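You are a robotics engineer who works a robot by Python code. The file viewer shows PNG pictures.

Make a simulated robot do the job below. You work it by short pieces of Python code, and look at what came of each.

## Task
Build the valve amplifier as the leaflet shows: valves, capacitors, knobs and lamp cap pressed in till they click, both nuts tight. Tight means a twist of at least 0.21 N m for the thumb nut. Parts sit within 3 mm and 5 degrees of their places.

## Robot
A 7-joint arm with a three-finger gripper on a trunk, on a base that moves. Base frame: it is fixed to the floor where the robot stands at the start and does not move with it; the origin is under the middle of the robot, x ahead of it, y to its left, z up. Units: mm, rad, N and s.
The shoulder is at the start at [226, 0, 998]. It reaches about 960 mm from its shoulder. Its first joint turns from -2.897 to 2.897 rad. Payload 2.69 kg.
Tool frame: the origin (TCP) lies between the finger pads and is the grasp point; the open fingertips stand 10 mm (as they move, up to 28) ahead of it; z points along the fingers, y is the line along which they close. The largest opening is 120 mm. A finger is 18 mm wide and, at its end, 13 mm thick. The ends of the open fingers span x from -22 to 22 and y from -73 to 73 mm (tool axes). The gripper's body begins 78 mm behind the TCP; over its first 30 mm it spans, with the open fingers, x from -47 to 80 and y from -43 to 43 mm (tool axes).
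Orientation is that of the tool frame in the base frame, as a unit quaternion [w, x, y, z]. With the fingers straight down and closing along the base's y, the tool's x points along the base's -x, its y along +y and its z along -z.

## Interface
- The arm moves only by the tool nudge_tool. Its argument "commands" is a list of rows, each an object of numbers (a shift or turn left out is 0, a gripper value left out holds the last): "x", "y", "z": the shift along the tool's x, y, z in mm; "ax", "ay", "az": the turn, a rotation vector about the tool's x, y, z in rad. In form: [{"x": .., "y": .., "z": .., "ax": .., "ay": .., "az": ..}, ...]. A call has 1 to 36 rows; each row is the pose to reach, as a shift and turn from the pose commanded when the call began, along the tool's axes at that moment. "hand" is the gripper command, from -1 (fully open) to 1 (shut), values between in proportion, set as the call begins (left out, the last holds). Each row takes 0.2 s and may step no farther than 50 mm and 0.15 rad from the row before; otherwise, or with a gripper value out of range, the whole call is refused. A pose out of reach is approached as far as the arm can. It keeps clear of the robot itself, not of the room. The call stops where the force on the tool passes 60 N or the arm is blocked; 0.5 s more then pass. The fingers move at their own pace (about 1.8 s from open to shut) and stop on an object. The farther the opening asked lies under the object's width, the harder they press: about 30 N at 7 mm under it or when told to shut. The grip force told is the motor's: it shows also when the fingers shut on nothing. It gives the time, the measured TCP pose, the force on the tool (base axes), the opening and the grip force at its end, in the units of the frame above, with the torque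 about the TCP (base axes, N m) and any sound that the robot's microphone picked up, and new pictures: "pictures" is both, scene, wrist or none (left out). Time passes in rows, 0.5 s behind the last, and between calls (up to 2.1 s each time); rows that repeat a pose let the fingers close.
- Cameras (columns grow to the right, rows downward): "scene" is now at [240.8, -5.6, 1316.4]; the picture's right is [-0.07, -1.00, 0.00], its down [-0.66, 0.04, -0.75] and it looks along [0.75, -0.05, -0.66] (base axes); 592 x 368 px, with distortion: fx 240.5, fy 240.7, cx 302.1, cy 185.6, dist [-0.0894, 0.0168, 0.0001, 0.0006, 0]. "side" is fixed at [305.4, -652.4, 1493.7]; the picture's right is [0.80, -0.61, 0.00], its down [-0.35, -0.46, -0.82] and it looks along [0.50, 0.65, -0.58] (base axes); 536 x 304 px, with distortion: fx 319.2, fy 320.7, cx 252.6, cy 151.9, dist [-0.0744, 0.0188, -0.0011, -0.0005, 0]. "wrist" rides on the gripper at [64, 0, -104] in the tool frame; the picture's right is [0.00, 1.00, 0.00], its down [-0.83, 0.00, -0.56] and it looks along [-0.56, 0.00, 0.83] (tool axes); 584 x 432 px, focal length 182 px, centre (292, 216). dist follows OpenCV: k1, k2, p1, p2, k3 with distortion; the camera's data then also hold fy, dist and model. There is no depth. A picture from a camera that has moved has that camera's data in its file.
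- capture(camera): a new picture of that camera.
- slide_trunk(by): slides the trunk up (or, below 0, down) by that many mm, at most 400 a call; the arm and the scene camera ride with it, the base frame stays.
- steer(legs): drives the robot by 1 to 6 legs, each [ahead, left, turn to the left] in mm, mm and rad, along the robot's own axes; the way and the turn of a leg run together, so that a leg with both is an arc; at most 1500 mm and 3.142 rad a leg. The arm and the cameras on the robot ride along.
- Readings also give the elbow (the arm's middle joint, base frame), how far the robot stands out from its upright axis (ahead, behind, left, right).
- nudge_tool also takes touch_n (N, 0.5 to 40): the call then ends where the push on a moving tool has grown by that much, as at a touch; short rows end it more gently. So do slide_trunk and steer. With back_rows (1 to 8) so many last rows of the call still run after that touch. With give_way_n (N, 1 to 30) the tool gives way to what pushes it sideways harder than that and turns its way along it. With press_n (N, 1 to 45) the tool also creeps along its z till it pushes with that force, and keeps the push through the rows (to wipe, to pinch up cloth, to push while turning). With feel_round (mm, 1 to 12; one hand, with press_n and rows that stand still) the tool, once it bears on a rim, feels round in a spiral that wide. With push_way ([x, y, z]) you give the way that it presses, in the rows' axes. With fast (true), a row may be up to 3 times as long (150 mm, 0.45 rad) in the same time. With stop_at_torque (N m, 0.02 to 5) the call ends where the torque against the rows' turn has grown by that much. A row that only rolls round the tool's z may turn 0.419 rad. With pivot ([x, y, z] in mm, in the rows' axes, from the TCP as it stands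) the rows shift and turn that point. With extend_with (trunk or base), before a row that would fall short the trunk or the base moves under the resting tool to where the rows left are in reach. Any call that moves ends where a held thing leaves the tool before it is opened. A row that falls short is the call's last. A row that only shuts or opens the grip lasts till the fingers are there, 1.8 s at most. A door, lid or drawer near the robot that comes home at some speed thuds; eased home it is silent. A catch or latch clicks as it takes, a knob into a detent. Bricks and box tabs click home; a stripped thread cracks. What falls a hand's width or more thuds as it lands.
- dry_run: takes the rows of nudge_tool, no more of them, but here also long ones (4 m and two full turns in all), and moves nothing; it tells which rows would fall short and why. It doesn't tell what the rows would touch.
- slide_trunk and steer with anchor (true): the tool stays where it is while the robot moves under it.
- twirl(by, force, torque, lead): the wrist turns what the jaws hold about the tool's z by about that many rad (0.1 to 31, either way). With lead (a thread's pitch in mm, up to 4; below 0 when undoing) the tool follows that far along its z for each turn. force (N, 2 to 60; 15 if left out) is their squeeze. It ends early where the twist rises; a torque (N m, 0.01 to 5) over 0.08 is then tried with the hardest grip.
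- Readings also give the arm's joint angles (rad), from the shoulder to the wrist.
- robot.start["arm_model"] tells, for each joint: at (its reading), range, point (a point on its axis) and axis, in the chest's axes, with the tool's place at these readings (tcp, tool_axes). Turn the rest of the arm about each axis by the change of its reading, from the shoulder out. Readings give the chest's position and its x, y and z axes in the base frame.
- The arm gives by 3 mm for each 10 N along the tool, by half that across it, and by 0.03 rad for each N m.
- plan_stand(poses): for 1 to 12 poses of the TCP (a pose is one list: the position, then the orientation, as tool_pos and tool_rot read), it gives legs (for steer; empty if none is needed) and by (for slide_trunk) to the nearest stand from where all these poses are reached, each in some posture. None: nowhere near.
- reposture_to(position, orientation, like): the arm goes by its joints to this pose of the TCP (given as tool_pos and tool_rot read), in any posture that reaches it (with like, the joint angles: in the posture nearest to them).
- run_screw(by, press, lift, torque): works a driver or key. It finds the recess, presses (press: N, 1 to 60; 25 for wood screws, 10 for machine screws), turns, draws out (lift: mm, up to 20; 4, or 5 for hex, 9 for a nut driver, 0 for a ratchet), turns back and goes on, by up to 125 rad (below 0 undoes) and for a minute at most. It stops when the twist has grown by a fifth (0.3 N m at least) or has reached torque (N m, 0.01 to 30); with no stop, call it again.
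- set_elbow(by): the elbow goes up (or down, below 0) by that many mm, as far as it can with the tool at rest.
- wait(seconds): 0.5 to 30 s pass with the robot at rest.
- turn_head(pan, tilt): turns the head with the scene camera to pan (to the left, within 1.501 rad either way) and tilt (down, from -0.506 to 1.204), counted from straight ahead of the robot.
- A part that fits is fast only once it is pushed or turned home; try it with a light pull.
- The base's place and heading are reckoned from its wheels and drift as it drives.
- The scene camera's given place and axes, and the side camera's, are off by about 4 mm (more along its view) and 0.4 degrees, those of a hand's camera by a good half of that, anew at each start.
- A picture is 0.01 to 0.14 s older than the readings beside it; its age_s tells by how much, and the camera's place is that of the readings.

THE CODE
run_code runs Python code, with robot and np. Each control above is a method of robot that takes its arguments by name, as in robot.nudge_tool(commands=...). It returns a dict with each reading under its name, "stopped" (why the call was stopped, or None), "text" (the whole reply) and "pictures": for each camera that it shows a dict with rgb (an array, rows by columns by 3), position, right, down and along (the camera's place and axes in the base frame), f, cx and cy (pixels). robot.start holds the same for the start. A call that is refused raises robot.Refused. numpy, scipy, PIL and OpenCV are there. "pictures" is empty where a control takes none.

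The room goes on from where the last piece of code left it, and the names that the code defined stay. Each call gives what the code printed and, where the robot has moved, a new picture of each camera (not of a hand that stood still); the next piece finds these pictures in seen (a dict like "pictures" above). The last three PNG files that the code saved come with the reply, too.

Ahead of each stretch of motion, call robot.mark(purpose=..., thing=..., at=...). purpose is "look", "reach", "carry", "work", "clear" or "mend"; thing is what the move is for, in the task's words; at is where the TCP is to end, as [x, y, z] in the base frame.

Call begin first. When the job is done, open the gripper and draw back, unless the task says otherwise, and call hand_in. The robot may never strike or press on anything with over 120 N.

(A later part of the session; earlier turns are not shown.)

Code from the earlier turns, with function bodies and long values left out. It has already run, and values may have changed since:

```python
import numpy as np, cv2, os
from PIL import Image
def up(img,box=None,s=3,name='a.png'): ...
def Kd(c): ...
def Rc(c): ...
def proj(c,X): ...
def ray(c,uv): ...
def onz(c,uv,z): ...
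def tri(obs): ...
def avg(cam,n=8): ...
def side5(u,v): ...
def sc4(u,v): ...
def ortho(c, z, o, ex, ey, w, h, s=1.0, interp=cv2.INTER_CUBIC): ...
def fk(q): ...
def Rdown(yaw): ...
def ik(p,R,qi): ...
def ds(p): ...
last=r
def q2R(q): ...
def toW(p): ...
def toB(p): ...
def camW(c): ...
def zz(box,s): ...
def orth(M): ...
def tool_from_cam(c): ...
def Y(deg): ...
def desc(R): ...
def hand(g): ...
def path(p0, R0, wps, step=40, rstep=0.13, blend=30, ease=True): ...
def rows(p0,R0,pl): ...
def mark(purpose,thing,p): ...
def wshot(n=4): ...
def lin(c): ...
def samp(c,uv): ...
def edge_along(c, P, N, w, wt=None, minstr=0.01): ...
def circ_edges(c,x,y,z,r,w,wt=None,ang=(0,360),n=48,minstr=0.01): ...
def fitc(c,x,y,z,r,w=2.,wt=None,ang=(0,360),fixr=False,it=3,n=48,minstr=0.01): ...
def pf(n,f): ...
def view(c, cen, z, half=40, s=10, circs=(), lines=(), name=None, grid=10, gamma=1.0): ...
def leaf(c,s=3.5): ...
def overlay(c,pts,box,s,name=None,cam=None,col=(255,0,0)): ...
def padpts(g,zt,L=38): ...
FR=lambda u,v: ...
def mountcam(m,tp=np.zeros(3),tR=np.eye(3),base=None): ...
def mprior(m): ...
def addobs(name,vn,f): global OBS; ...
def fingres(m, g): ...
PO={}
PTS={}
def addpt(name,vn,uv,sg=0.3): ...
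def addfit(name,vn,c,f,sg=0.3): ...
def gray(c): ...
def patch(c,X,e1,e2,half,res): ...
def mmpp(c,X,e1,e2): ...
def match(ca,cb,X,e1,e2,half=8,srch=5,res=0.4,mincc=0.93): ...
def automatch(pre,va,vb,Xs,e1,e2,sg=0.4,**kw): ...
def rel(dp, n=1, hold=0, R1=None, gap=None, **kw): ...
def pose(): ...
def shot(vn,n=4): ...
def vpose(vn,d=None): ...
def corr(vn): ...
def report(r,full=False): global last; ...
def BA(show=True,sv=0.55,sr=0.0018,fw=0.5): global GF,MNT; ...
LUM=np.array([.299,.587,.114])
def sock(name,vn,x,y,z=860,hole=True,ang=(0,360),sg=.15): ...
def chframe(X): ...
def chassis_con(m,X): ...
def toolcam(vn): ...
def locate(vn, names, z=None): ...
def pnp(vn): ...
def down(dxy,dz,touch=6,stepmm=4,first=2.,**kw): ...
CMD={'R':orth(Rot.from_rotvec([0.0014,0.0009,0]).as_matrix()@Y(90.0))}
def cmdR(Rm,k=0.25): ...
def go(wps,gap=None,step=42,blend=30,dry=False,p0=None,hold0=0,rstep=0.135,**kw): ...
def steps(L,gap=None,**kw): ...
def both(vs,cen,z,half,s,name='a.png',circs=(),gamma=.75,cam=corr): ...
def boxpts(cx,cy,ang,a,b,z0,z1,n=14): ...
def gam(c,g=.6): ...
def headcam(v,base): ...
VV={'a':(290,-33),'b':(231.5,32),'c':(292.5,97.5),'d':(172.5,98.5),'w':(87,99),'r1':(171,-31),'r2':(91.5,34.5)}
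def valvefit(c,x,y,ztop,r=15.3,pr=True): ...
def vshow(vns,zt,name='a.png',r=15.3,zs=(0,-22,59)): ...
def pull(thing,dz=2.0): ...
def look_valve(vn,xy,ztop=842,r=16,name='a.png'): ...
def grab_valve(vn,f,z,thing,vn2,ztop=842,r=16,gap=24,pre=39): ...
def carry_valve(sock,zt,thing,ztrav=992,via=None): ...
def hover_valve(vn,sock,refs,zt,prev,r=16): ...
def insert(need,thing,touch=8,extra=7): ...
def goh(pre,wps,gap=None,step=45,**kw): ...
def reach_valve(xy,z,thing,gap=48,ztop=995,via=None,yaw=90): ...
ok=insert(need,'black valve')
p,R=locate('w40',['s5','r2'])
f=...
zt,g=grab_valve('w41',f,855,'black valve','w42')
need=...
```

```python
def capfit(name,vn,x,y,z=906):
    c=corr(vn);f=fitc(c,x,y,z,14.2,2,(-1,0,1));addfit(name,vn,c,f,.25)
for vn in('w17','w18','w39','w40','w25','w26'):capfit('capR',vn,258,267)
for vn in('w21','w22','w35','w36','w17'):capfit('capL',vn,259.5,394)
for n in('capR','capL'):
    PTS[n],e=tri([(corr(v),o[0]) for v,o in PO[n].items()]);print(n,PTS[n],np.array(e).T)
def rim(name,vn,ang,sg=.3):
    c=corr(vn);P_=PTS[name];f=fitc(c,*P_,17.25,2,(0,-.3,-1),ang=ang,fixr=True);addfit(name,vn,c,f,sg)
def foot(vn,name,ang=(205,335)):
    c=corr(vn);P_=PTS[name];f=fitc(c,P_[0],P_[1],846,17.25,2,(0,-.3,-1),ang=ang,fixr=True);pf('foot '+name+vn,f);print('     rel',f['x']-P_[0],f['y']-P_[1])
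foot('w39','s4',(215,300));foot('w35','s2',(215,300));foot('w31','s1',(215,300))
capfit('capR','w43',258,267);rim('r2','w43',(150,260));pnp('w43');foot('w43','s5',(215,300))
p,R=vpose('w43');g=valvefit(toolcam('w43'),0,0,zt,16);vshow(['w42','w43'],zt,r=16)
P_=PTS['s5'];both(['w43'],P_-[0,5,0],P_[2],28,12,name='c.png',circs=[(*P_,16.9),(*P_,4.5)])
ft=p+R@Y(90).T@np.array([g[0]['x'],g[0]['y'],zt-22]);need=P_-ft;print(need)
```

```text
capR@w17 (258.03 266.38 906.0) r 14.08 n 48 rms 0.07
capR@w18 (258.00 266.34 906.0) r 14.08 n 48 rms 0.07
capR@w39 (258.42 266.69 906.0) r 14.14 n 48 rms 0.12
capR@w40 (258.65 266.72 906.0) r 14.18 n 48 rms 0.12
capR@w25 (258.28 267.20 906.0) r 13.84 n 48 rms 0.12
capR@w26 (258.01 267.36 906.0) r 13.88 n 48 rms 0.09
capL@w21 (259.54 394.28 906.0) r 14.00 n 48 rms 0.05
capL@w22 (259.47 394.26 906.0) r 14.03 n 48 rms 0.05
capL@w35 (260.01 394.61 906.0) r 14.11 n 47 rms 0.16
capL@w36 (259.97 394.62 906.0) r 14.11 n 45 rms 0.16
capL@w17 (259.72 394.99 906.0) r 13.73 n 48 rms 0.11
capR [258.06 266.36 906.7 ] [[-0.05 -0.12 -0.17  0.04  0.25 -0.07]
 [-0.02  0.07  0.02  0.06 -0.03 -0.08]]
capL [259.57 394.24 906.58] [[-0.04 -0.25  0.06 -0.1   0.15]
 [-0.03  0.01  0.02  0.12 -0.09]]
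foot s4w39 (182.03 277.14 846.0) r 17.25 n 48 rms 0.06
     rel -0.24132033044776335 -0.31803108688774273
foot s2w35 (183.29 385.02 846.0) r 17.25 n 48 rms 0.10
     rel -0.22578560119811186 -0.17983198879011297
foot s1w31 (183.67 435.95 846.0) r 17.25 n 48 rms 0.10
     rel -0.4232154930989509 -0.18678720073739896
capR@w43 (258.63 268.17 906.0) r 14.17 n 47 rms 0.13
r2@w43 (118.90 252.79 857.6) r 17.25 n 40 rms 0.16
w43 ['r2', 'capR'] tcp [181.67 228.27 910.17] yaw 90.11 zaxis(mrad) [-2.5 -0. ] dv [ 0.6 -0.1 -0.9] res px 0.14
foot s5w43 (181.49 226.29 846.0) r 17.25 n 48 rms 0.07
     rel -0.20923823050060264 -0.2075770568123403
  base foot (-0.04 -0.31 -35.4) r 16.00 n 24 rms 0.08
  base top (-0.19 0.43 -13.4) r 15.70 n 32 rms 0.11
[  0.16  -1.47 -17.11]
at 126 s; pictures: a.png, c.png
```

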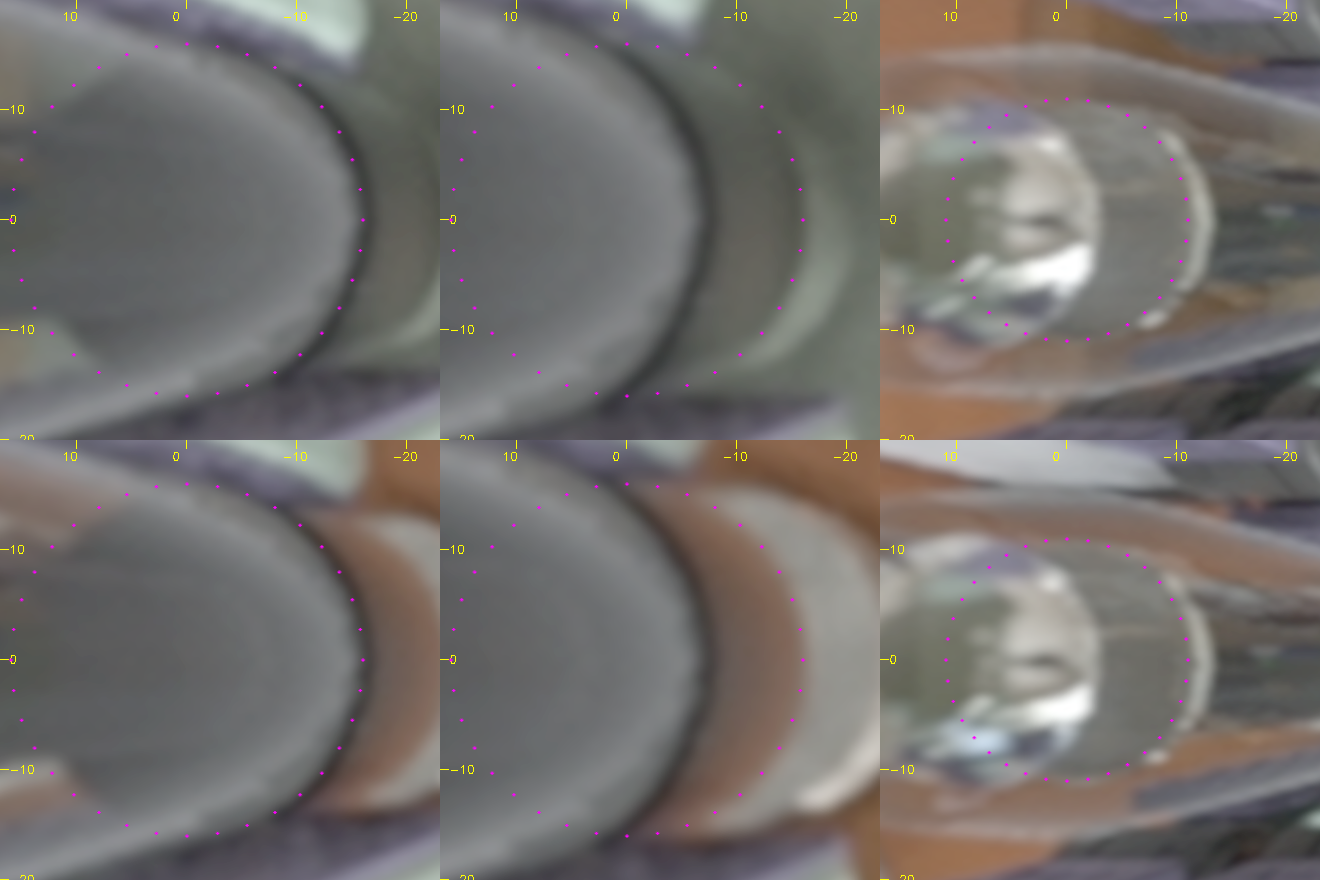

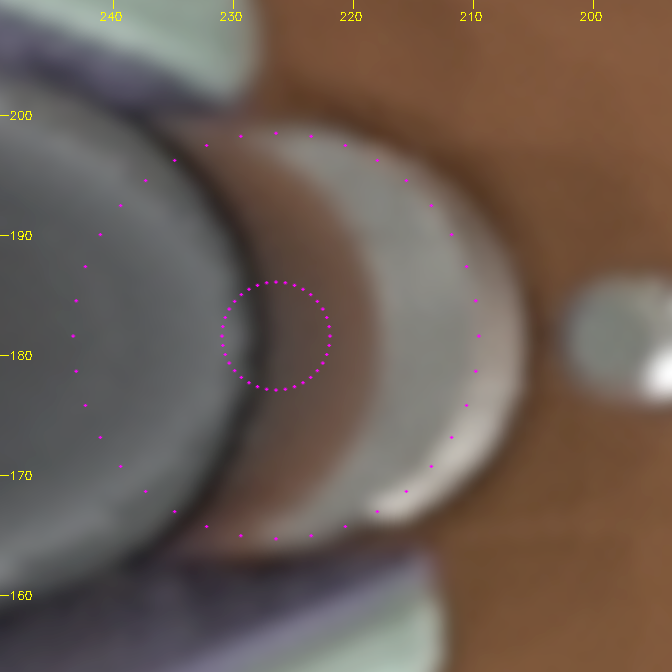

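```python
ok=insert(need+[0,.5,0],'black valve')
c=shot('w44');capfit('capR','w44',258,267);p,R=pnp('w44');print(ok,'foot z',p[2]+zt-22)
if ok and p[2]+zt-22<859:
    F=pull('black valve',1.8);print(F)
# side views of the white valve, on vertical planes through its axis
def elev(c,xy,z0=805,z1=935,half=32,s=7,gamma=.7):
    v=np.array([xy[0],xy[1]])-c['position'][:2];v/=np.linalg.norm(v);ex=np.array([v[1],-v[0],0])
    im=ortho(c,z1,(xy[0]-half*ex[0],xy[1]-half*ex[1]),ex,(0,0,-1),2*half,z1-z0,s,cv2.INTER_LANCZOS4);im=(255*(im/255.)**gamma).astype(np.uint8)
    for z in range(z0+5,z1,10):
        y=int((z1-z)*s);cv2.line(im,(0,y),(8,y),(255,255,0));cv2.putText(im,str(z),(9,y+4),0,.38,(255,255,0))
    for x in range(-30,31,10):
        if abs(x)<half: X=int((x+half)*s);cv2.line(im,(X,0),(X,8),(255,255,0));cv2.putText(im,str(x),(X-8,20),0,.38,(255,255,0))
    return im
Image.fromarray(np.hstack([elev(c,VV['w']) for c in(corr('w27'),corr('w33'),corr('w41'))])).save('a.png')
Image.fromarray(np.hstack([view(corr(v),VV['w'],842,28,8,[(*VV['w'],842,16),(*VV['w'],820,16)],gamma=.8) for v in('w27','w33','w41')])).save('b.png')
```

```text
t 127.9 stop stopped in row 8: the force on the tool changed by as much as was asked; the commanded pose now lies on the row's line, as far along as the tool got | tcp [182.08 227.77 892.55] yaw 90.21 zaxis(mrad) [-1.8  2.1] dif [-0.8  0.6  1.3] | F [0.1 3.8 0.2] M [ 0.01 -0.01  0.01] gap 31.6 grip 29.2 q [-1.518, 1.803, 1.381, 1.951, 1.283, 1.658, 1.1]
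    heard: snap
    stopped in row 8: the force on the tool changed by as much as was asked; the commanded pose now lies on the row's line, as far along as the tool got
    moved [  1.03  -0.63 -18.57]
capR@w44 (258.71 267.07 906.0) r 14.05 n 47 rms 0.19
w44 ['capR'] tcp [182.01 227.83 892.56] yaw 90.21 zaxis(mrad) [-1.8  2.1] dv [-0.1  0.1  0. ] res px 0.0
True foot z 857.1492306403304
t 128.6 stop None | tcp [182.14 227.79 892.54] yaw 90.21 zaxis(mrad) [-2.1  2.1] dif [-0.7  0.6  1.3] | F [-3.1  4.  -4. ] M [ 0.09 -0.06  0.  ] gap 31.6 grip 29.0 q [-1.517, 1.803, 1.381, 1.951, 1.283, 1.658, 1.1]
    mean force: [-1.75, 3.4, -4.23]
    moved [ 0.06  0.02 -0.  ]
-4.23
at 129 s; pictures: scene, wrist, side, a.png, b.png
```

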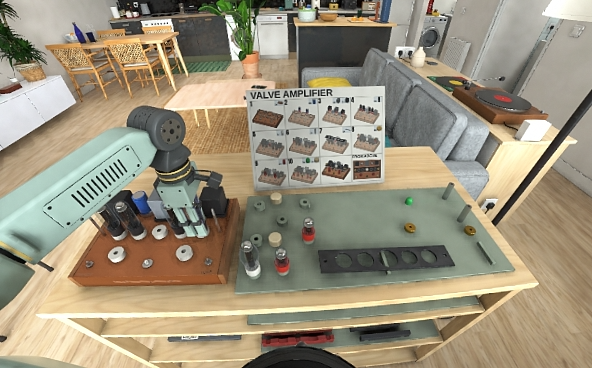

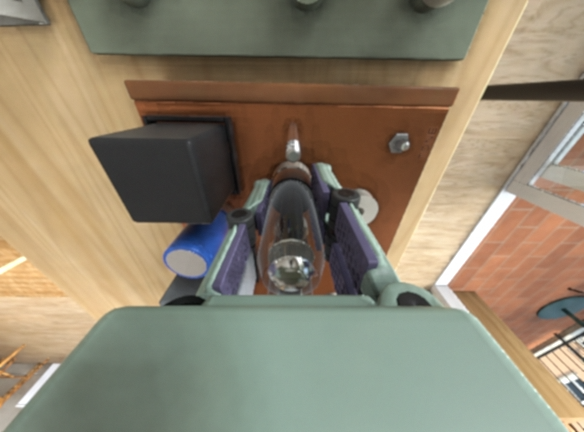

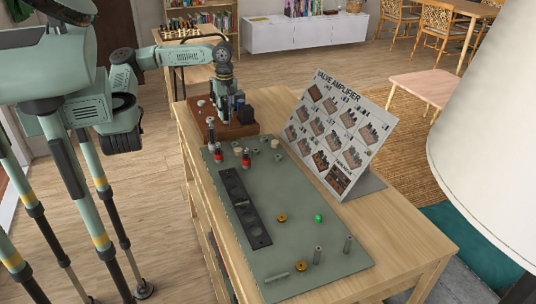

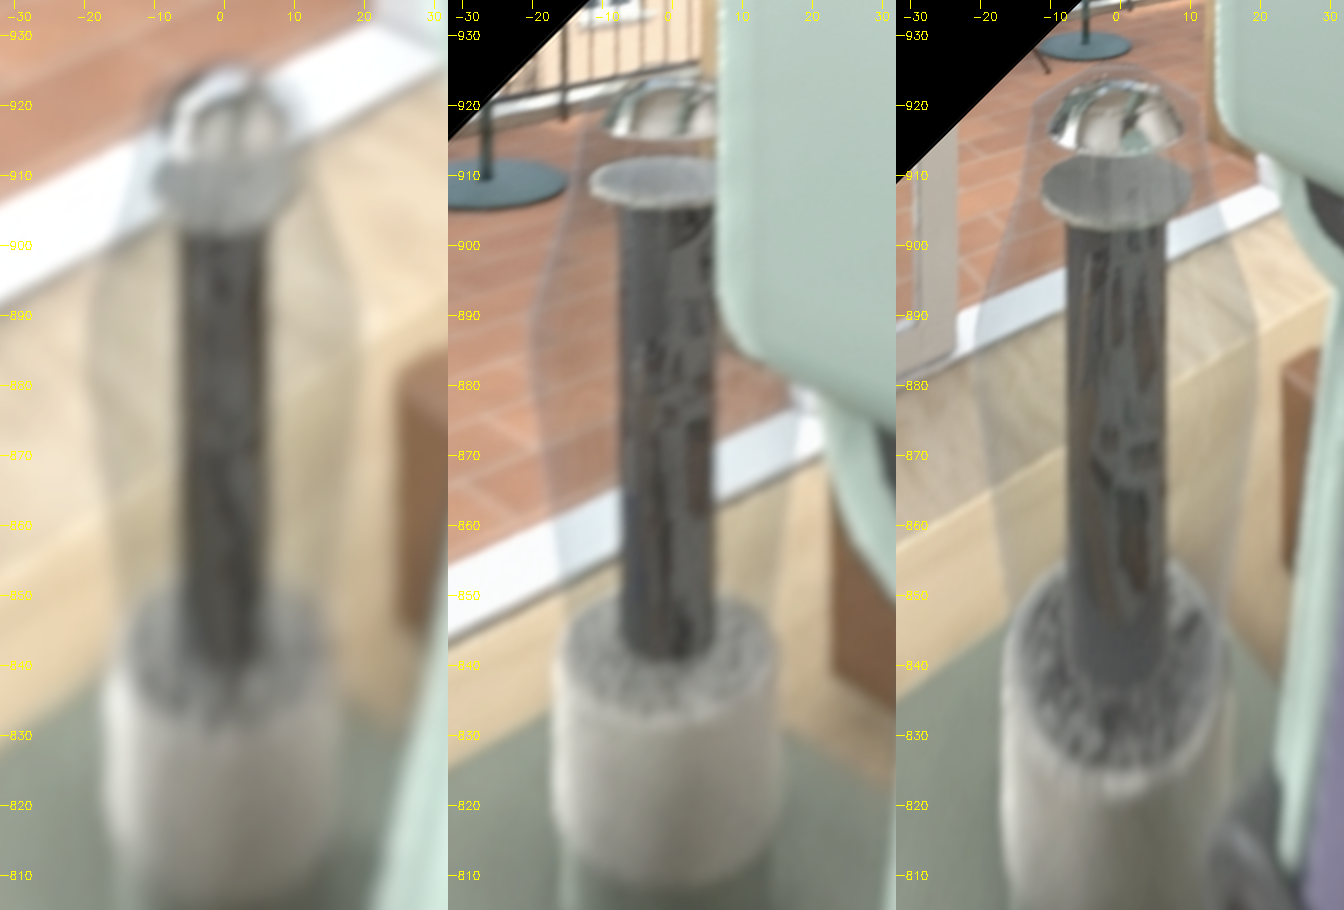

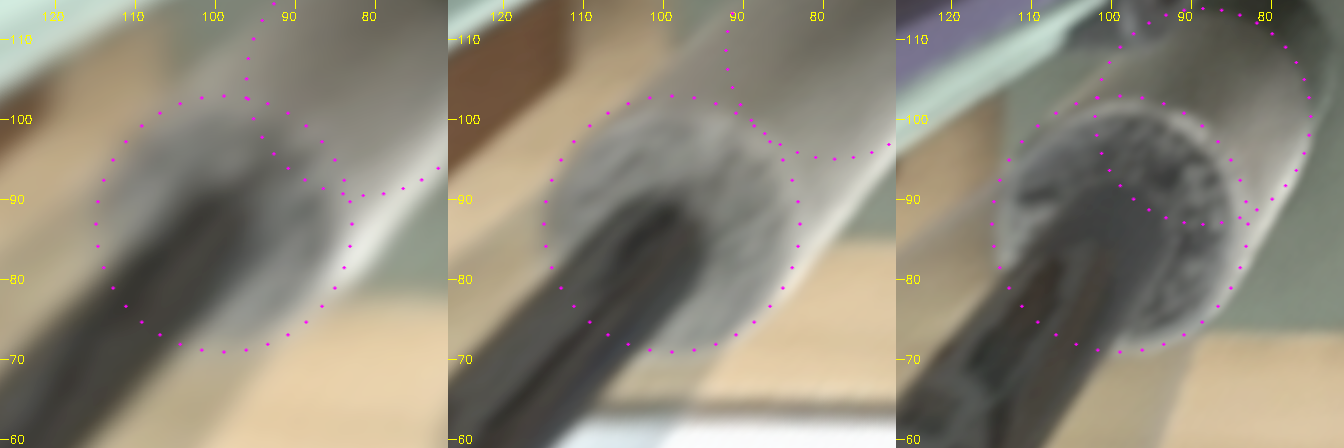

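```python
VV['w']=(86.7,98.6)
p0=pose()[0];tgt=[86.7,98.6,897]
wp=[([p0[0],p0[1],980],CMD['R'],32),([p0[0]-20,p0[1]-25,1003],Y(90)),([100,117,995],Y(90)),([86.7,98.6,970],Y(90)),(tgt,Y(90),26)]
go(wp,dry=True,hold0=2)
mark('reach','white valve',tgt)
r=goh([(0,0,0)]*2,wp,gap=54)
c=shot('w45');up(gam(c,.9)['rgb'],(192,110,392,290),6,'b.png')
Image.fromarray(np.hstack([view(c,(86.7,95),z,26,9,[(86.7,98.6,z,r_)],gamma=.9) for z,r_ in((842,16),(820,16),(909,11))])).save('a.png')
```

```text
14 every row is in reach
t 131.6 stop None | tcp [ 83.57  99.27 897.33] yaw 89.81 zaxis(mrad) [-2.5 -2.7] dif [-1.  -0.4  2.3] | F [0.2 1.  0.3] M [0.01 0.04 0.  ] gap 54.3 grip 0.1 q [-1.557, 1.824, 1.211, 2.386, 1.133, 1.62, 0.689]
    rows 13 miss [-3.13  0.67  0.33]
at 132 s; pictures: scene, wrist, side, b.png, a.png
```

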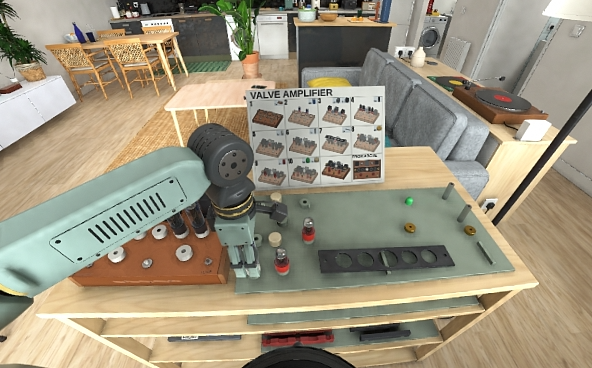

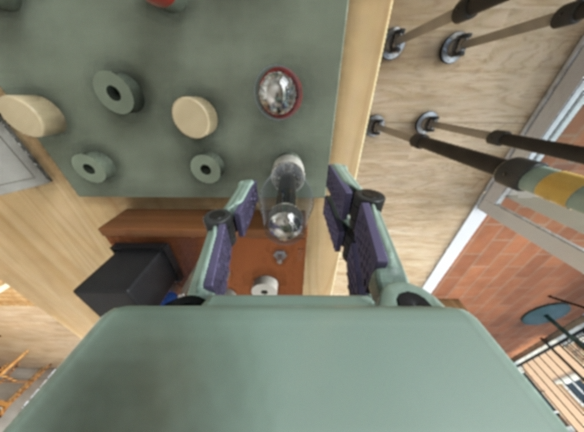

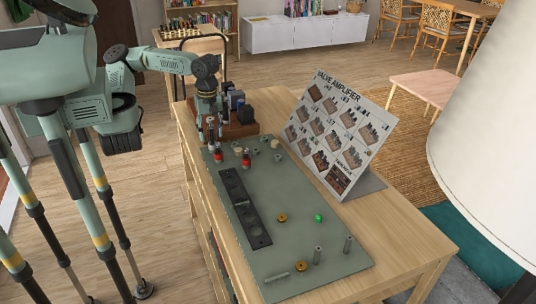

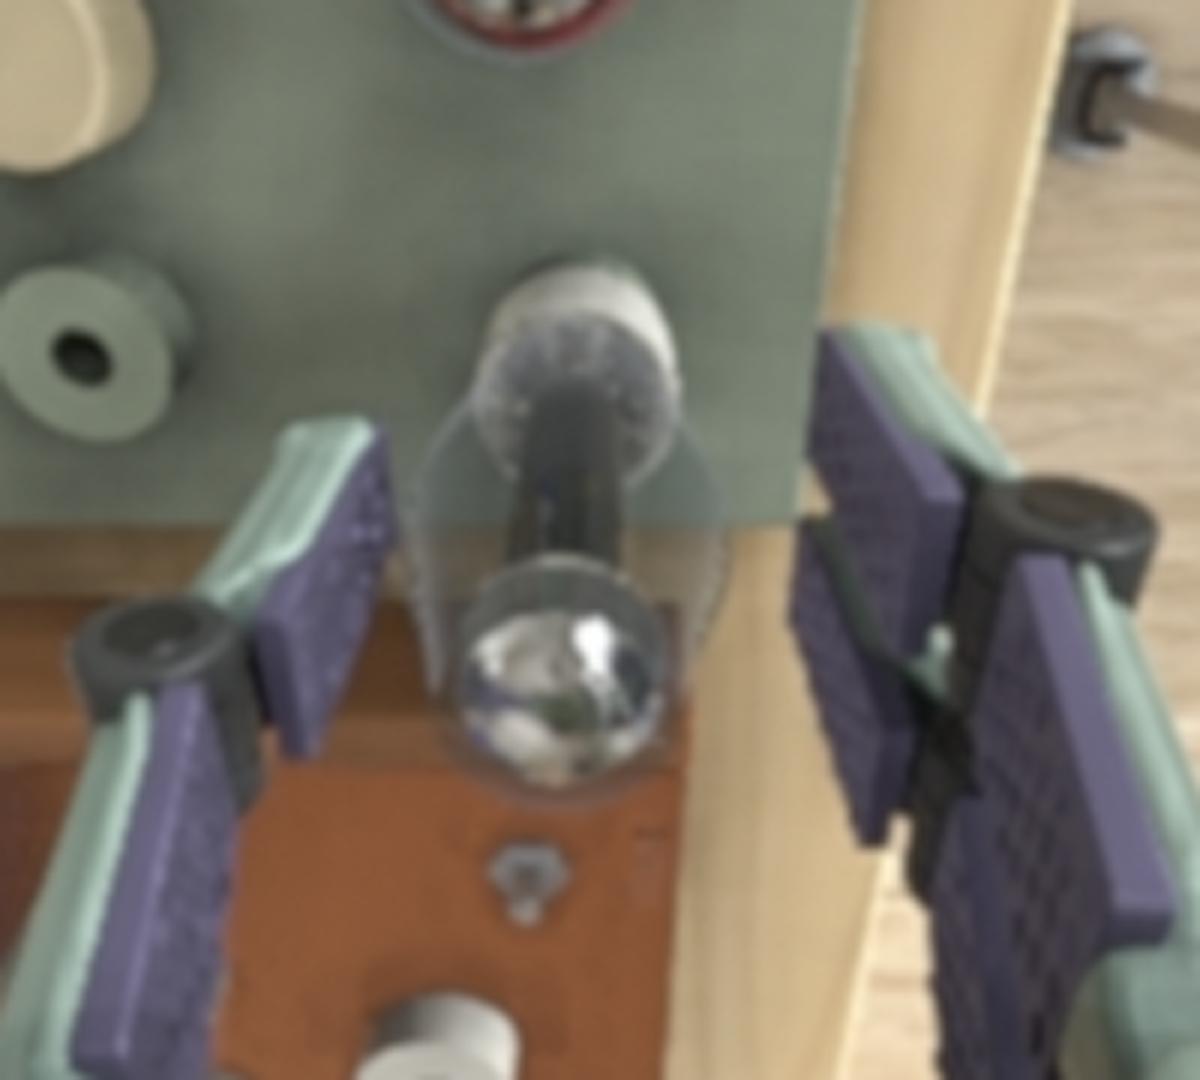

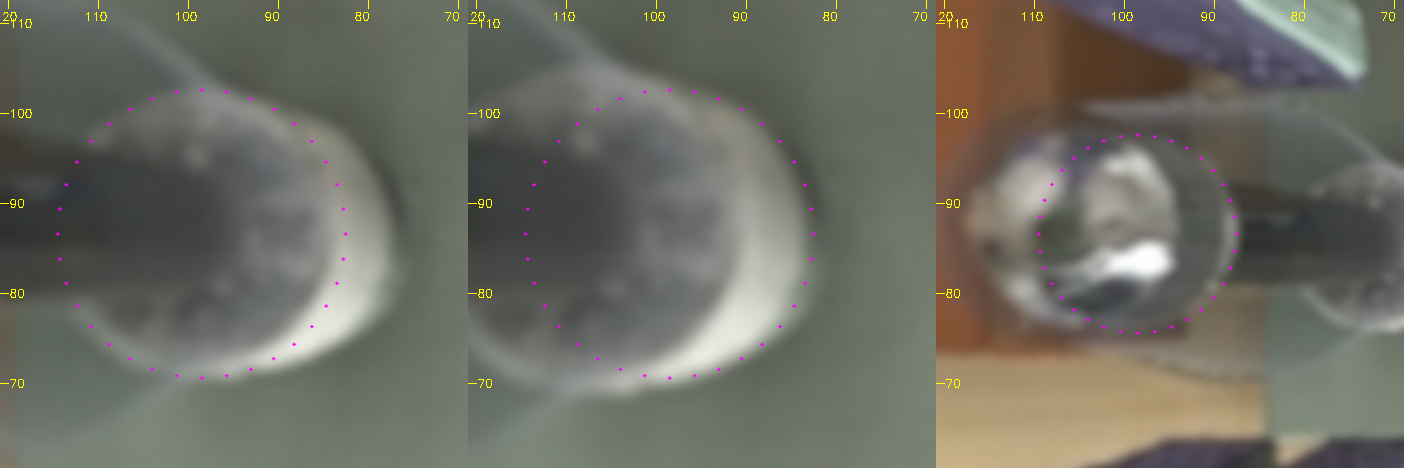

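```python
mark('reach','white valve',[86.5,98.8,897])
steps([(2.9,-.5,0)],gap=47);shot('w46',3)
steps([(0,0,0)]*2,gap=34)
shot('w47');zt=842-vpose('w47')[0][2];print(zt)
def wshow(vns,zt,name='a.png'):
    Image.fromarray(np.vstack([np.hstack([view(toolcam(v),(0,-3),zt+z,22,10,[(0,0,zt+z,r_)],gamma=.9) for z,r_ in((0,16),(-22,16),(67,11))]) for v in vns])).save(name)
def wfit(vn,zt):
    t=toolcam(vn);f=fitc(t,0,0,zt-22,16,2.5,-LUM,ang=(210,330),fixr=True,n=32);pf('  foot',f);return f
wshow(['w46','w47'],zt);wfit('w46',zt);g=wfit('w47',zt)
```

```text
t 132.3 stop None | tcp [ 86.76  98.35 897.34] yaw 89.78 zaxis(mrad) [-2.1 -1.8] dif [ 0.4 -0.2 -1.1] | F [ 0.2  0.3 -0.5] M [ 0.02 -0.01  0.02] gap 47.3 grip 0.0 q [-1.55, 1.826, 1.216, 2.379, 1.136, 1.62, 0.689]
    moved [ 3.19 -0.92  0.01]
t 133.5 stop None | tcp [ 86.86  98.33 897.38] yaw 89.79 zaxis(mrad) [-2.1 -1.9] dif [ 0.4 -0.3 -1. ] | F [-0.1 -0.7  0.2] M [0.01 0.01 0.04] gap 39.0 grip 14.3 q [-1.55, 1.826, 1.216, 2.379, 1.136, 1.62, 0.689]
    mean force: [0.07, 0.07, 0.05]
    moved [ 0.1  -0.02  0.05]
-55.383769530889026
  foot (0.33 0.75 -77.4) r 16.00 n 30 rms 0.16
  foot (0.04 0.77 -77.4) r 16.00 n 29 rms 0.17
at 134 s; pictures: scene, wrist, side, a.png
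```

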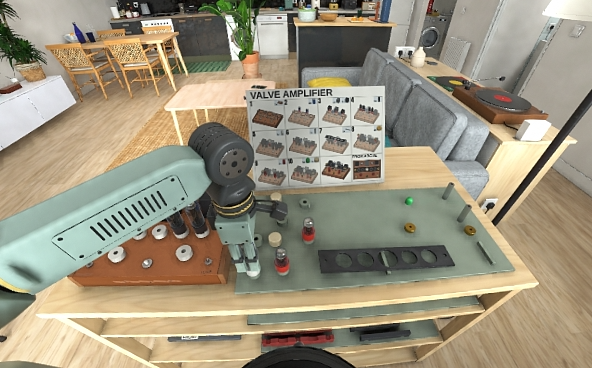

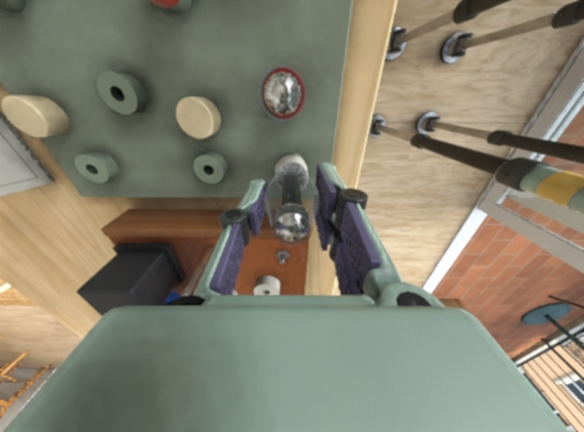

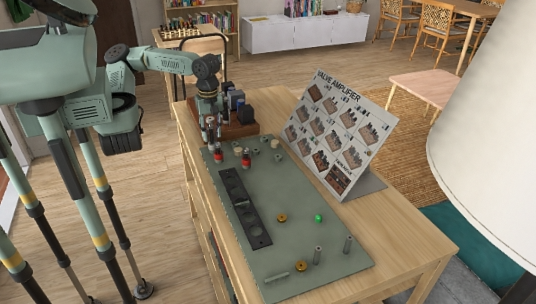

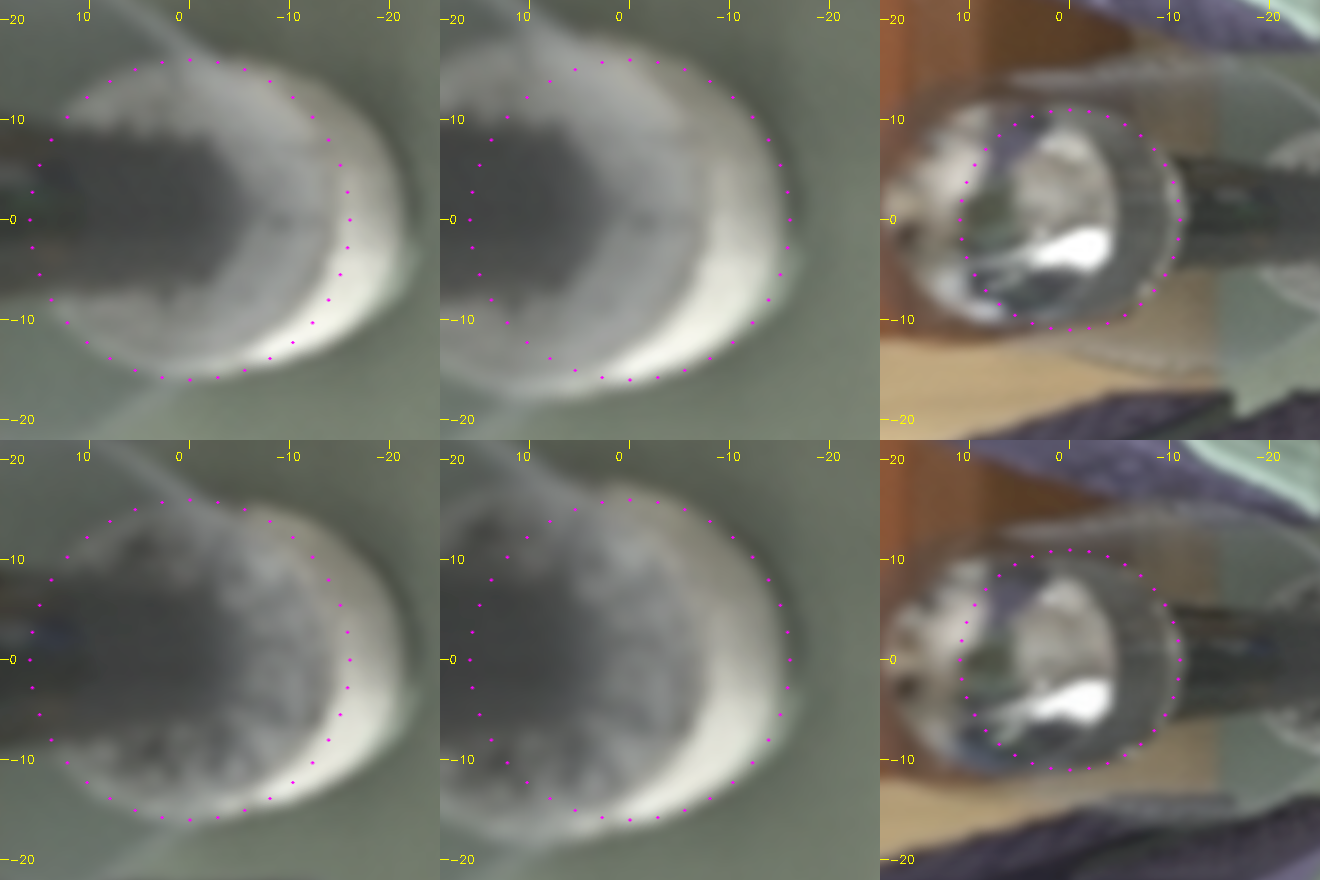

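```python
P_=PTS['s3'];p0=pose()[0];tgt=[P_[0],P_[1],P_[2]+18-(zt-22)];print(tgt)
wp=[([p0[0],p0[1],p0[2]+25],Y(90),15),([p0[0],p0[1],965],Y(90),32),([90,130,992],Y(90)),([108,300,992],Y(90)),([125,331,988],Y(90),35),([175,331.3,978],Y(90),28),([tgt[0],tgt[1],968],Y(90),20),(tgt,Y(90),18)]
go(wp,dry=True)
mark('carry','white valve',tgt);r=go(wp,step=42,blend=26)
c=shot('w48');up(gam(c,.8)['rgb'],(112,0,512,310),3.5,'b.png')
capfit('capR','w48',258,267);p,R=locate('w48',['r2','r1']);g=wfit('w48',zt);wshow(['w47','w48'],zt);foot('w48','s3',(215,300))
both(['w48'],P_-[0,5,0],P_[2],28,12,name='c.png',circs=[(*P_,16.9),(*P_,4.5)])
```

```text
[np.float64(182.90256666692906), np.float64(331.3241373111533), np.float64(953.0329013792725)]
14 every row is in reach
t 136.7 stop None | tcp [183.66 330.04 951.34] yaw 89.75 zaxis(mrad) [-1.7 -1.8] dif [-1.4 -0.1 -0.7] | F [ 0.   0.3 -1. ] M [0.01 0.01 0.01] gap 39.0 grip 14.1 q [-1.559, 1.85, 1.337, 1.662, 1.262, 1.77, 1.408]
    rows 14 miss [ 0.76 -1.28 -1.69]
capR@w48 (257.73 266.52 906.0) r 14.09 n 48 rms 0.08
reject r1 (122.21 409.79 857.6) r 6.35 n 11 rms 0.26
w48 ['r2', 'capR'] tcp [184.14 329.89 951.66] yaw 89.75 zaxis(mrad) [-1.4 -1.9] dv [ 0.5 -0.1  0.3] res px 0.04
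  foot (0.17 0.79 -77.4) r 16.00 n 22 rms 0.12
foot s3w48 (184.36 329.73 846.0) r 17.25 n 36 rms 0.42
     rel 1.4583559998648639 -1.5989174892284836
at 137 s; pictures: scene, wrist, side, b.png, a.png, c.png
```

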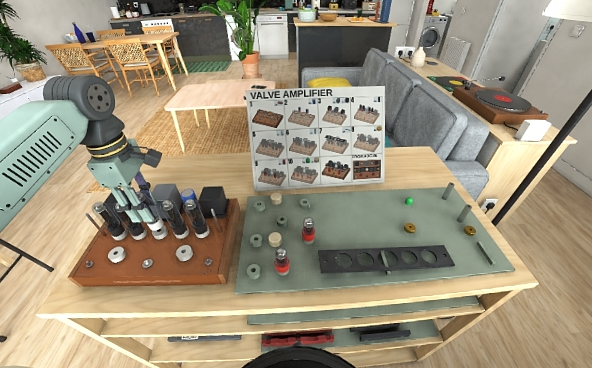

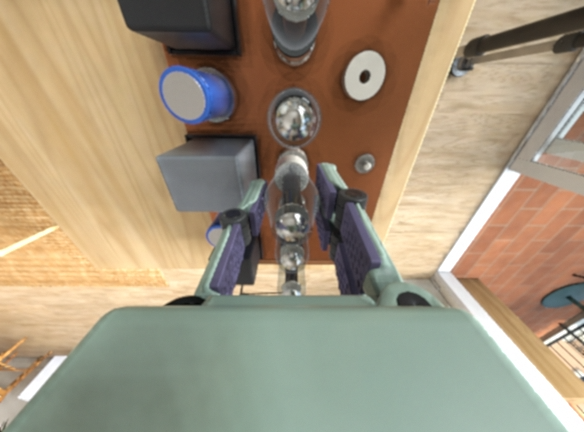

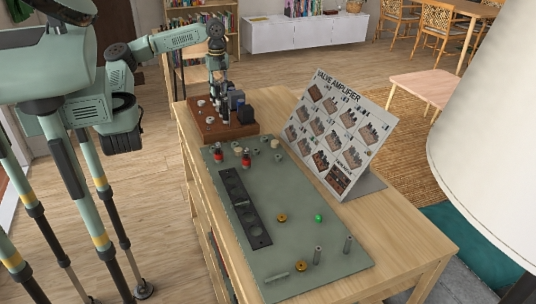

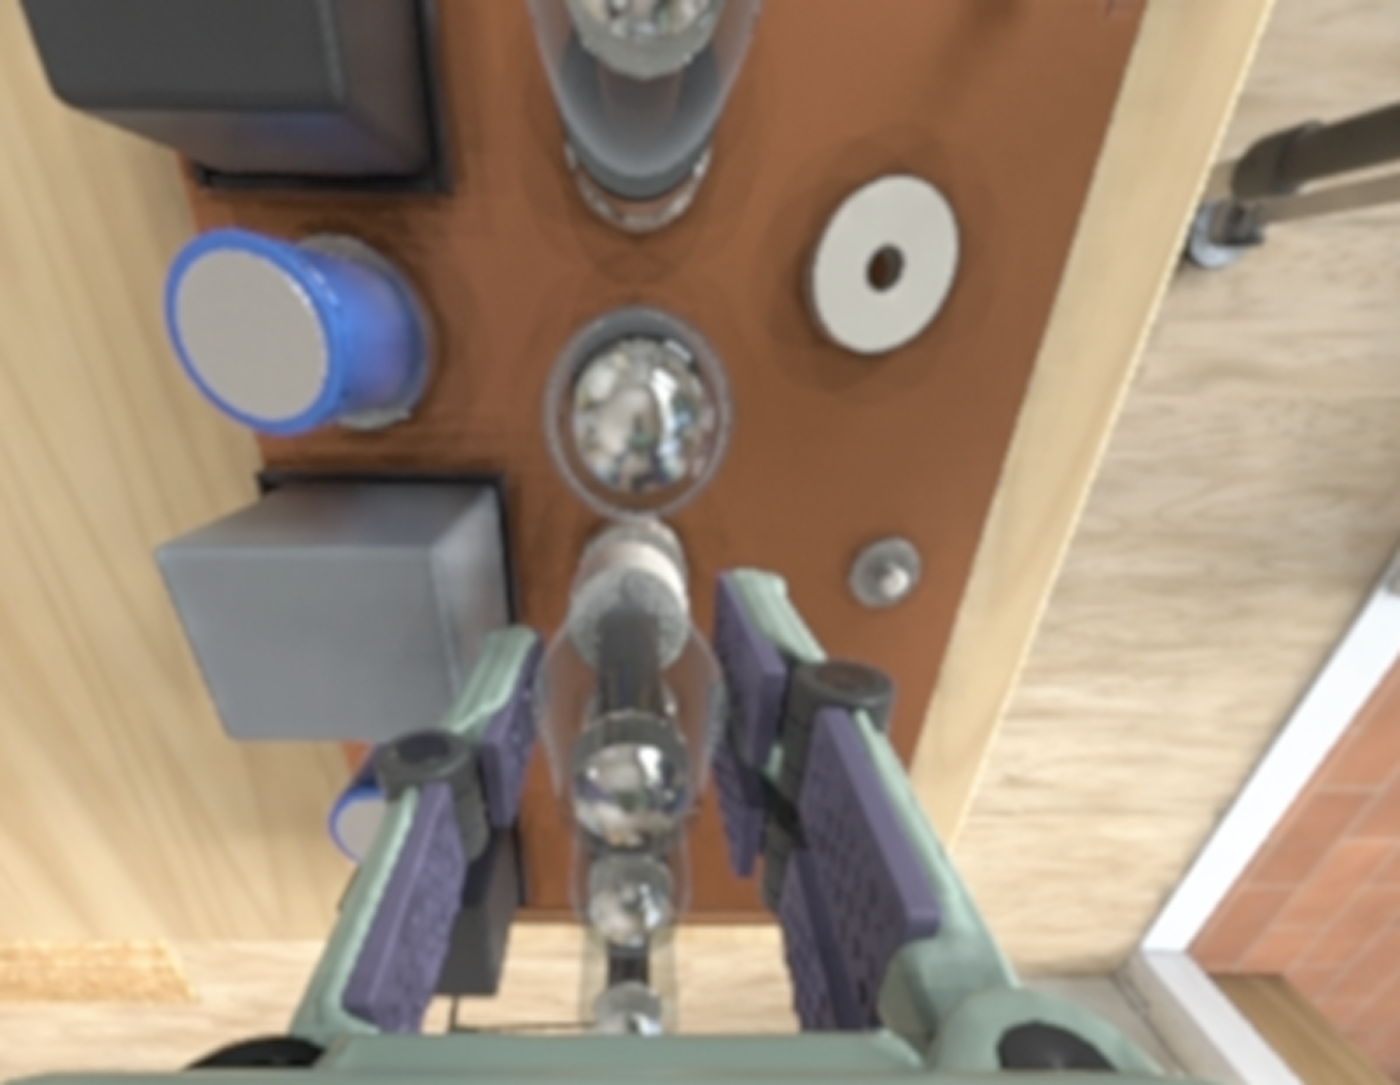

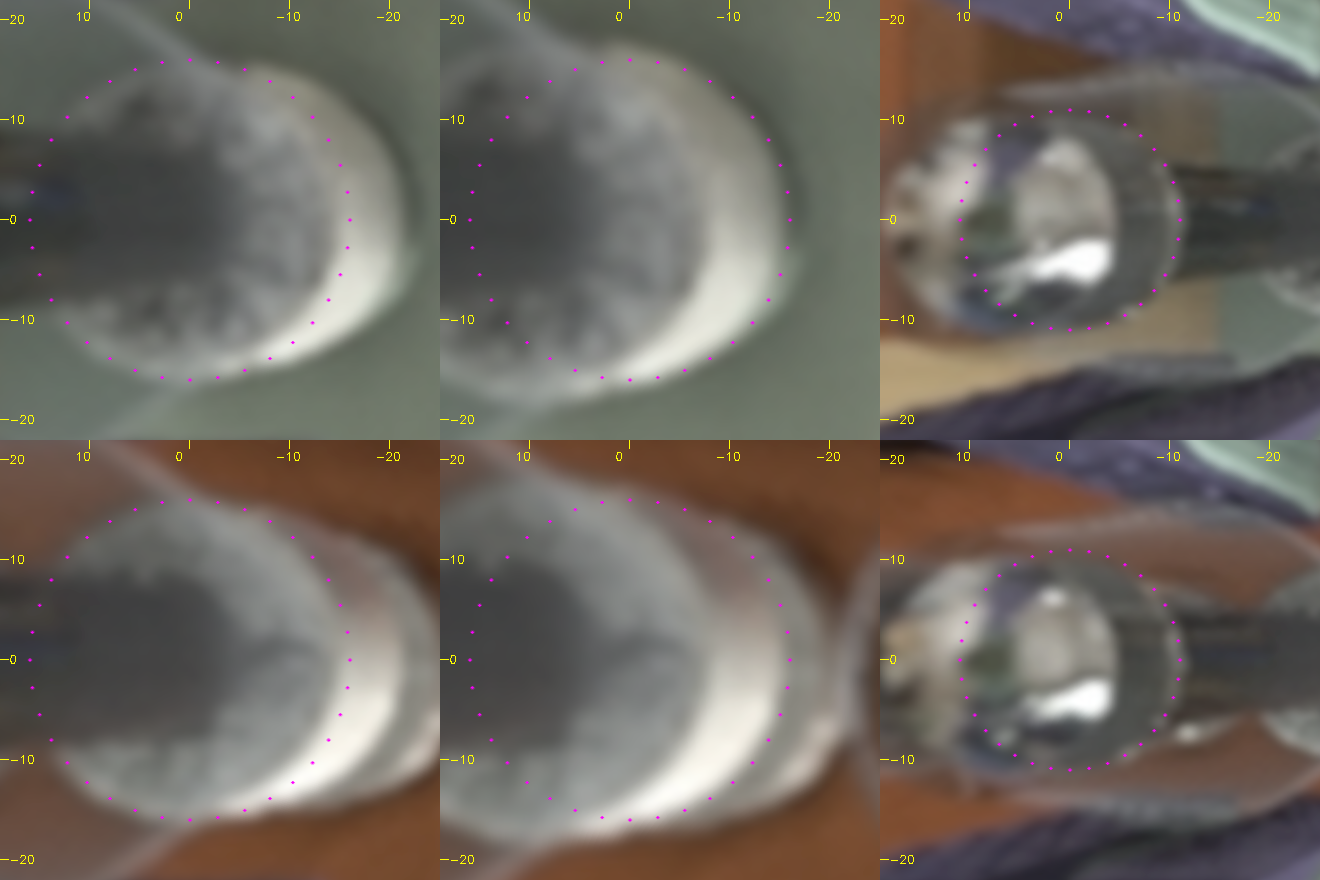

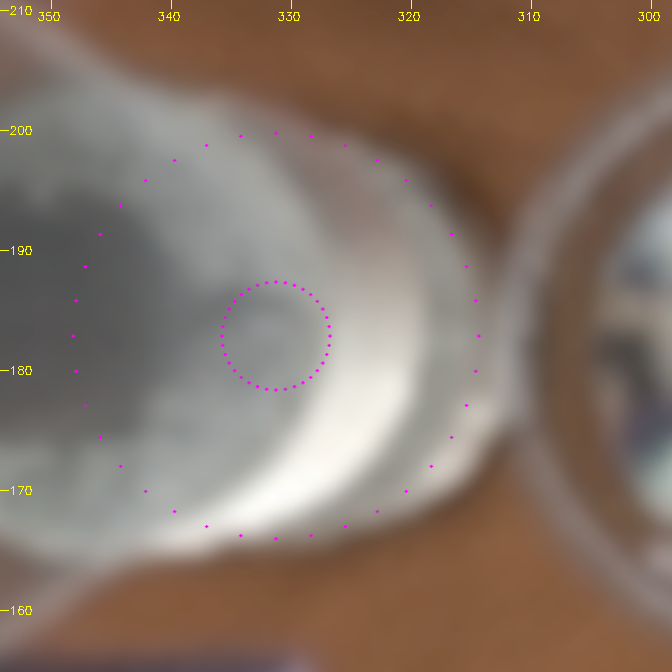

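```python
ok=insert(np.array([-1.2,1.2,-16.6]),'white valve')
c=shot('w49');capfit('capR','w49',258,267);p,R=locate('w49',['r2']);print(ok,'foot z',p[2]+zt-22);wshow(['w48','w49'],zt)
```

```text
t 139.0 stop stopped in row 8: the force on the tool changed by as much as was asked; the commanded pose now lies on the row's line, as far along as the tool got | tcp [183.46 331.48 933.67] yaw 89.62 zaxis(mrad) [-3.7 -4.4] dif [-0.9 -1.3  1.1] | F [ 0.6 -3.   0.4] M [-0.    0.04  0.02] gap 39.0 grip 13.8 q [-1.566, 1.827, 1.358, 1.681, 1.281, 1.751, 1.407]
    heard: snap
    stopped in row 8: the force on the tool changed by as much as was asked; the commanded pose now lies on the row's line, as far along as the tool got
    moved [ -0.2    1.44 -17.67]
capR@w49 (258.18 266.63 906.0) r 14.06 n 48 rms 0.08
w49 ['r2', 'capR'] tcp [183.26 331.2  934.43] yaw 89.63 zaxis(mrad) [-3.9 -5. ] dv [-0.2 -0.3  0.8] res px 0.04
True foot z 857.0412385046911
at 139 s; pictures: scene, wrist, side, a.png
```

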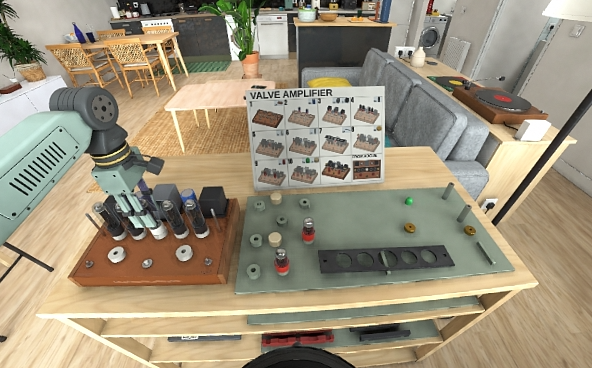

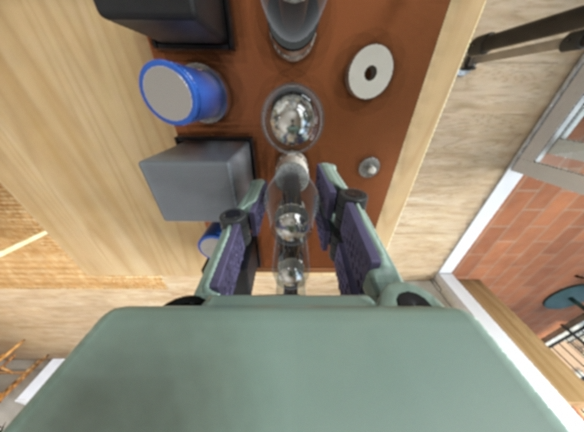

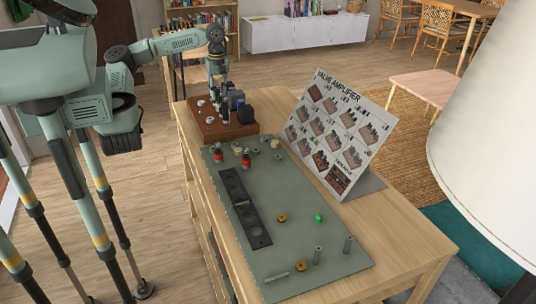

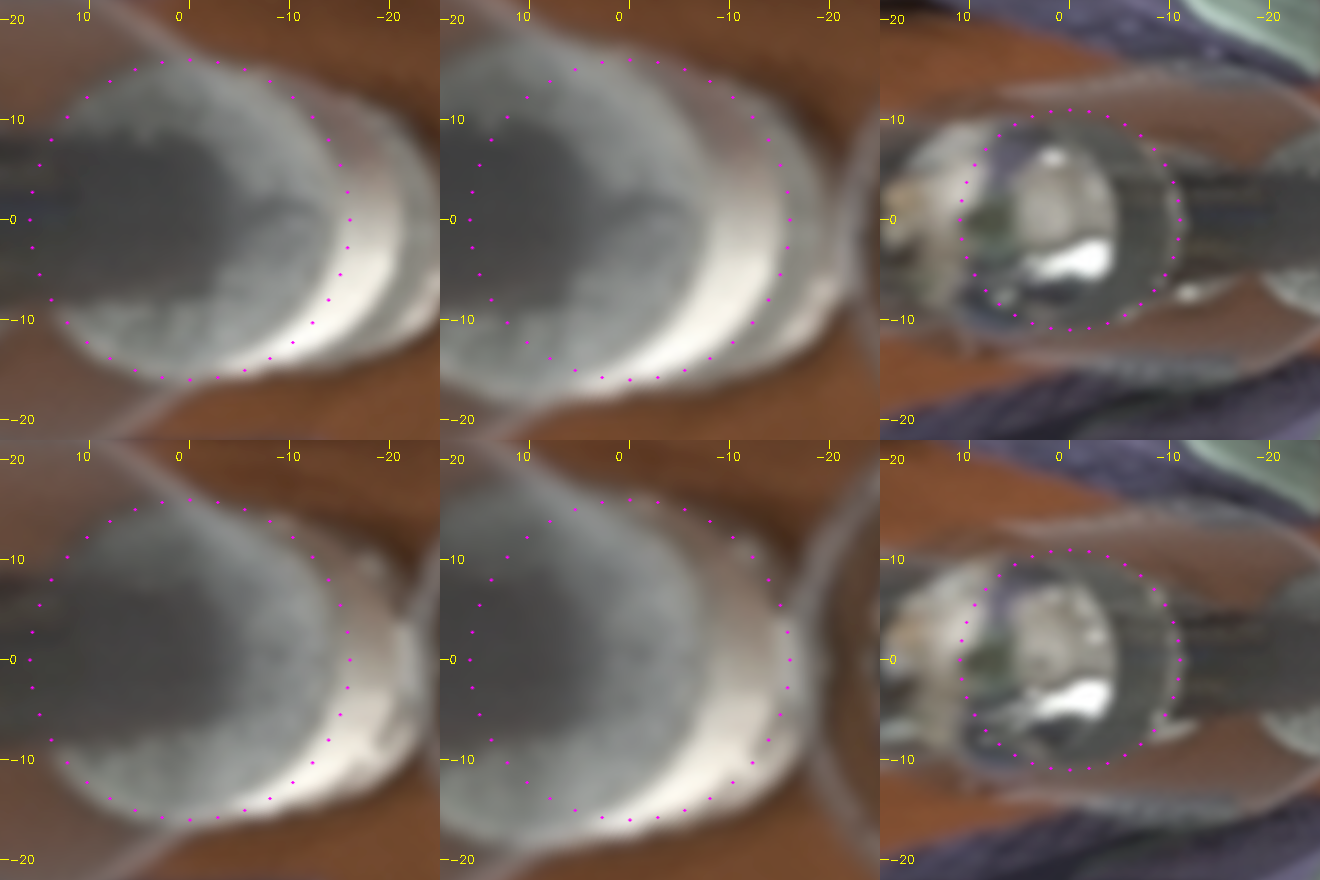

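```python
F=pull('white valve',1.8);print(F)
for v in('w25','w26'):pnp(v)
ims=[view(corr(v),(181.2,182.5),922,12,14,[(181.2,182.5,922,3.1),(181.2,182.5,903,3.1)],gamma=.8,grid=5) for v in('w5','w12','w13','w25','w26','w39','w43','w44')]
Image.fromarray(np.vstack([np.hstack(ims[:4]),np.hstack(ims[4:])])).save('a.png')
Image.fromarray(np.hstack([elev(corr(v),(181.2,182.5),885,940,12,14) for v in('w12','w25')]+[elev(corr(v),(184.6,480.1),885,940,12,14) for v in('w21','w22')])).save('b.png')
for v in('w19','w20','w23'):
    c=corr(v)
    for n,x,y in(('sp2',287.4,-463.3),('sp1',197.8,-462.7)):
        f=fitc(c,x,y,865,3.5,2,LUM,n=24);addfit(n,v,c,f,.2)
for n in('sp1','sp2'):
    PTS[n],e=tri([(corr(v),o[0]) for v,o in PO[n].items()]);print(n,PTS[n],np.array(e).T)
```

```text
t 139.7 stop None | tcp [183.45 331.46 933.71] yaw 89.62 zaxis(mrad) [-3.7 -4.6] dif [-0.8 -1.2  1.2] | F [-0.3 -3.3 -1.8] M [-0.02  0.05 -0.02] gap 39.0 grip 14.1 q [-1.566, 1.827, 1.358, 1.681, 1.281, 1.751, 1.407]
    mean force: [-1.46, -2.98, -2.33]
    moved [-0.01 -0.02  0.04]
-2.33
w25 ['r2', 'capR'] tcp [258.55 207.5  909.5 ] yaw 89.36 zaxis(mrad) [-3.9  1.3] dv [-0.2  0.3 -0. ] res px 0.04
w26 ['r2', 'capR'] tcp [257.38 206.91 898.92] yaw 89.36 zaxis(mrad) [-2.2  3.2] dv [ 0.5 -0.  -0.5] res px 0.01
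sp2@w19 (287.24 -463.20 865.0) r 3.41 n 24 rms 0.03
sp1@w19 (198.02 -462.57 865.0) r 3.43 n 20 rms 0.04
sp2@w20 (287.41 -462.98 865.0) r 3.40 n 24 rms 0.03
sp1@w20 (198.34 -462.38 865.0) r 3.43 n 21 rms 0.05
sp2@w23 (285.50 -462.76 865.0) r 3.17 n 24 rms 0.13
sp1@w23 (196.27 -462.06 865.0) r 3.38 n 24 rms 0.05
sp1 [ 197.29 -462.57  863.52] [[-0.31  0.54  0.35]
 [ 0.22 -0.92  0.31]]
sp2 [ 287.72 -463.21  863.64] [[-0.04 -0.04  0.26]
 [ 0.06 -0.56  0.22]]
at 140 s; pictures: scene, wrist, side, a.png, b.png
```

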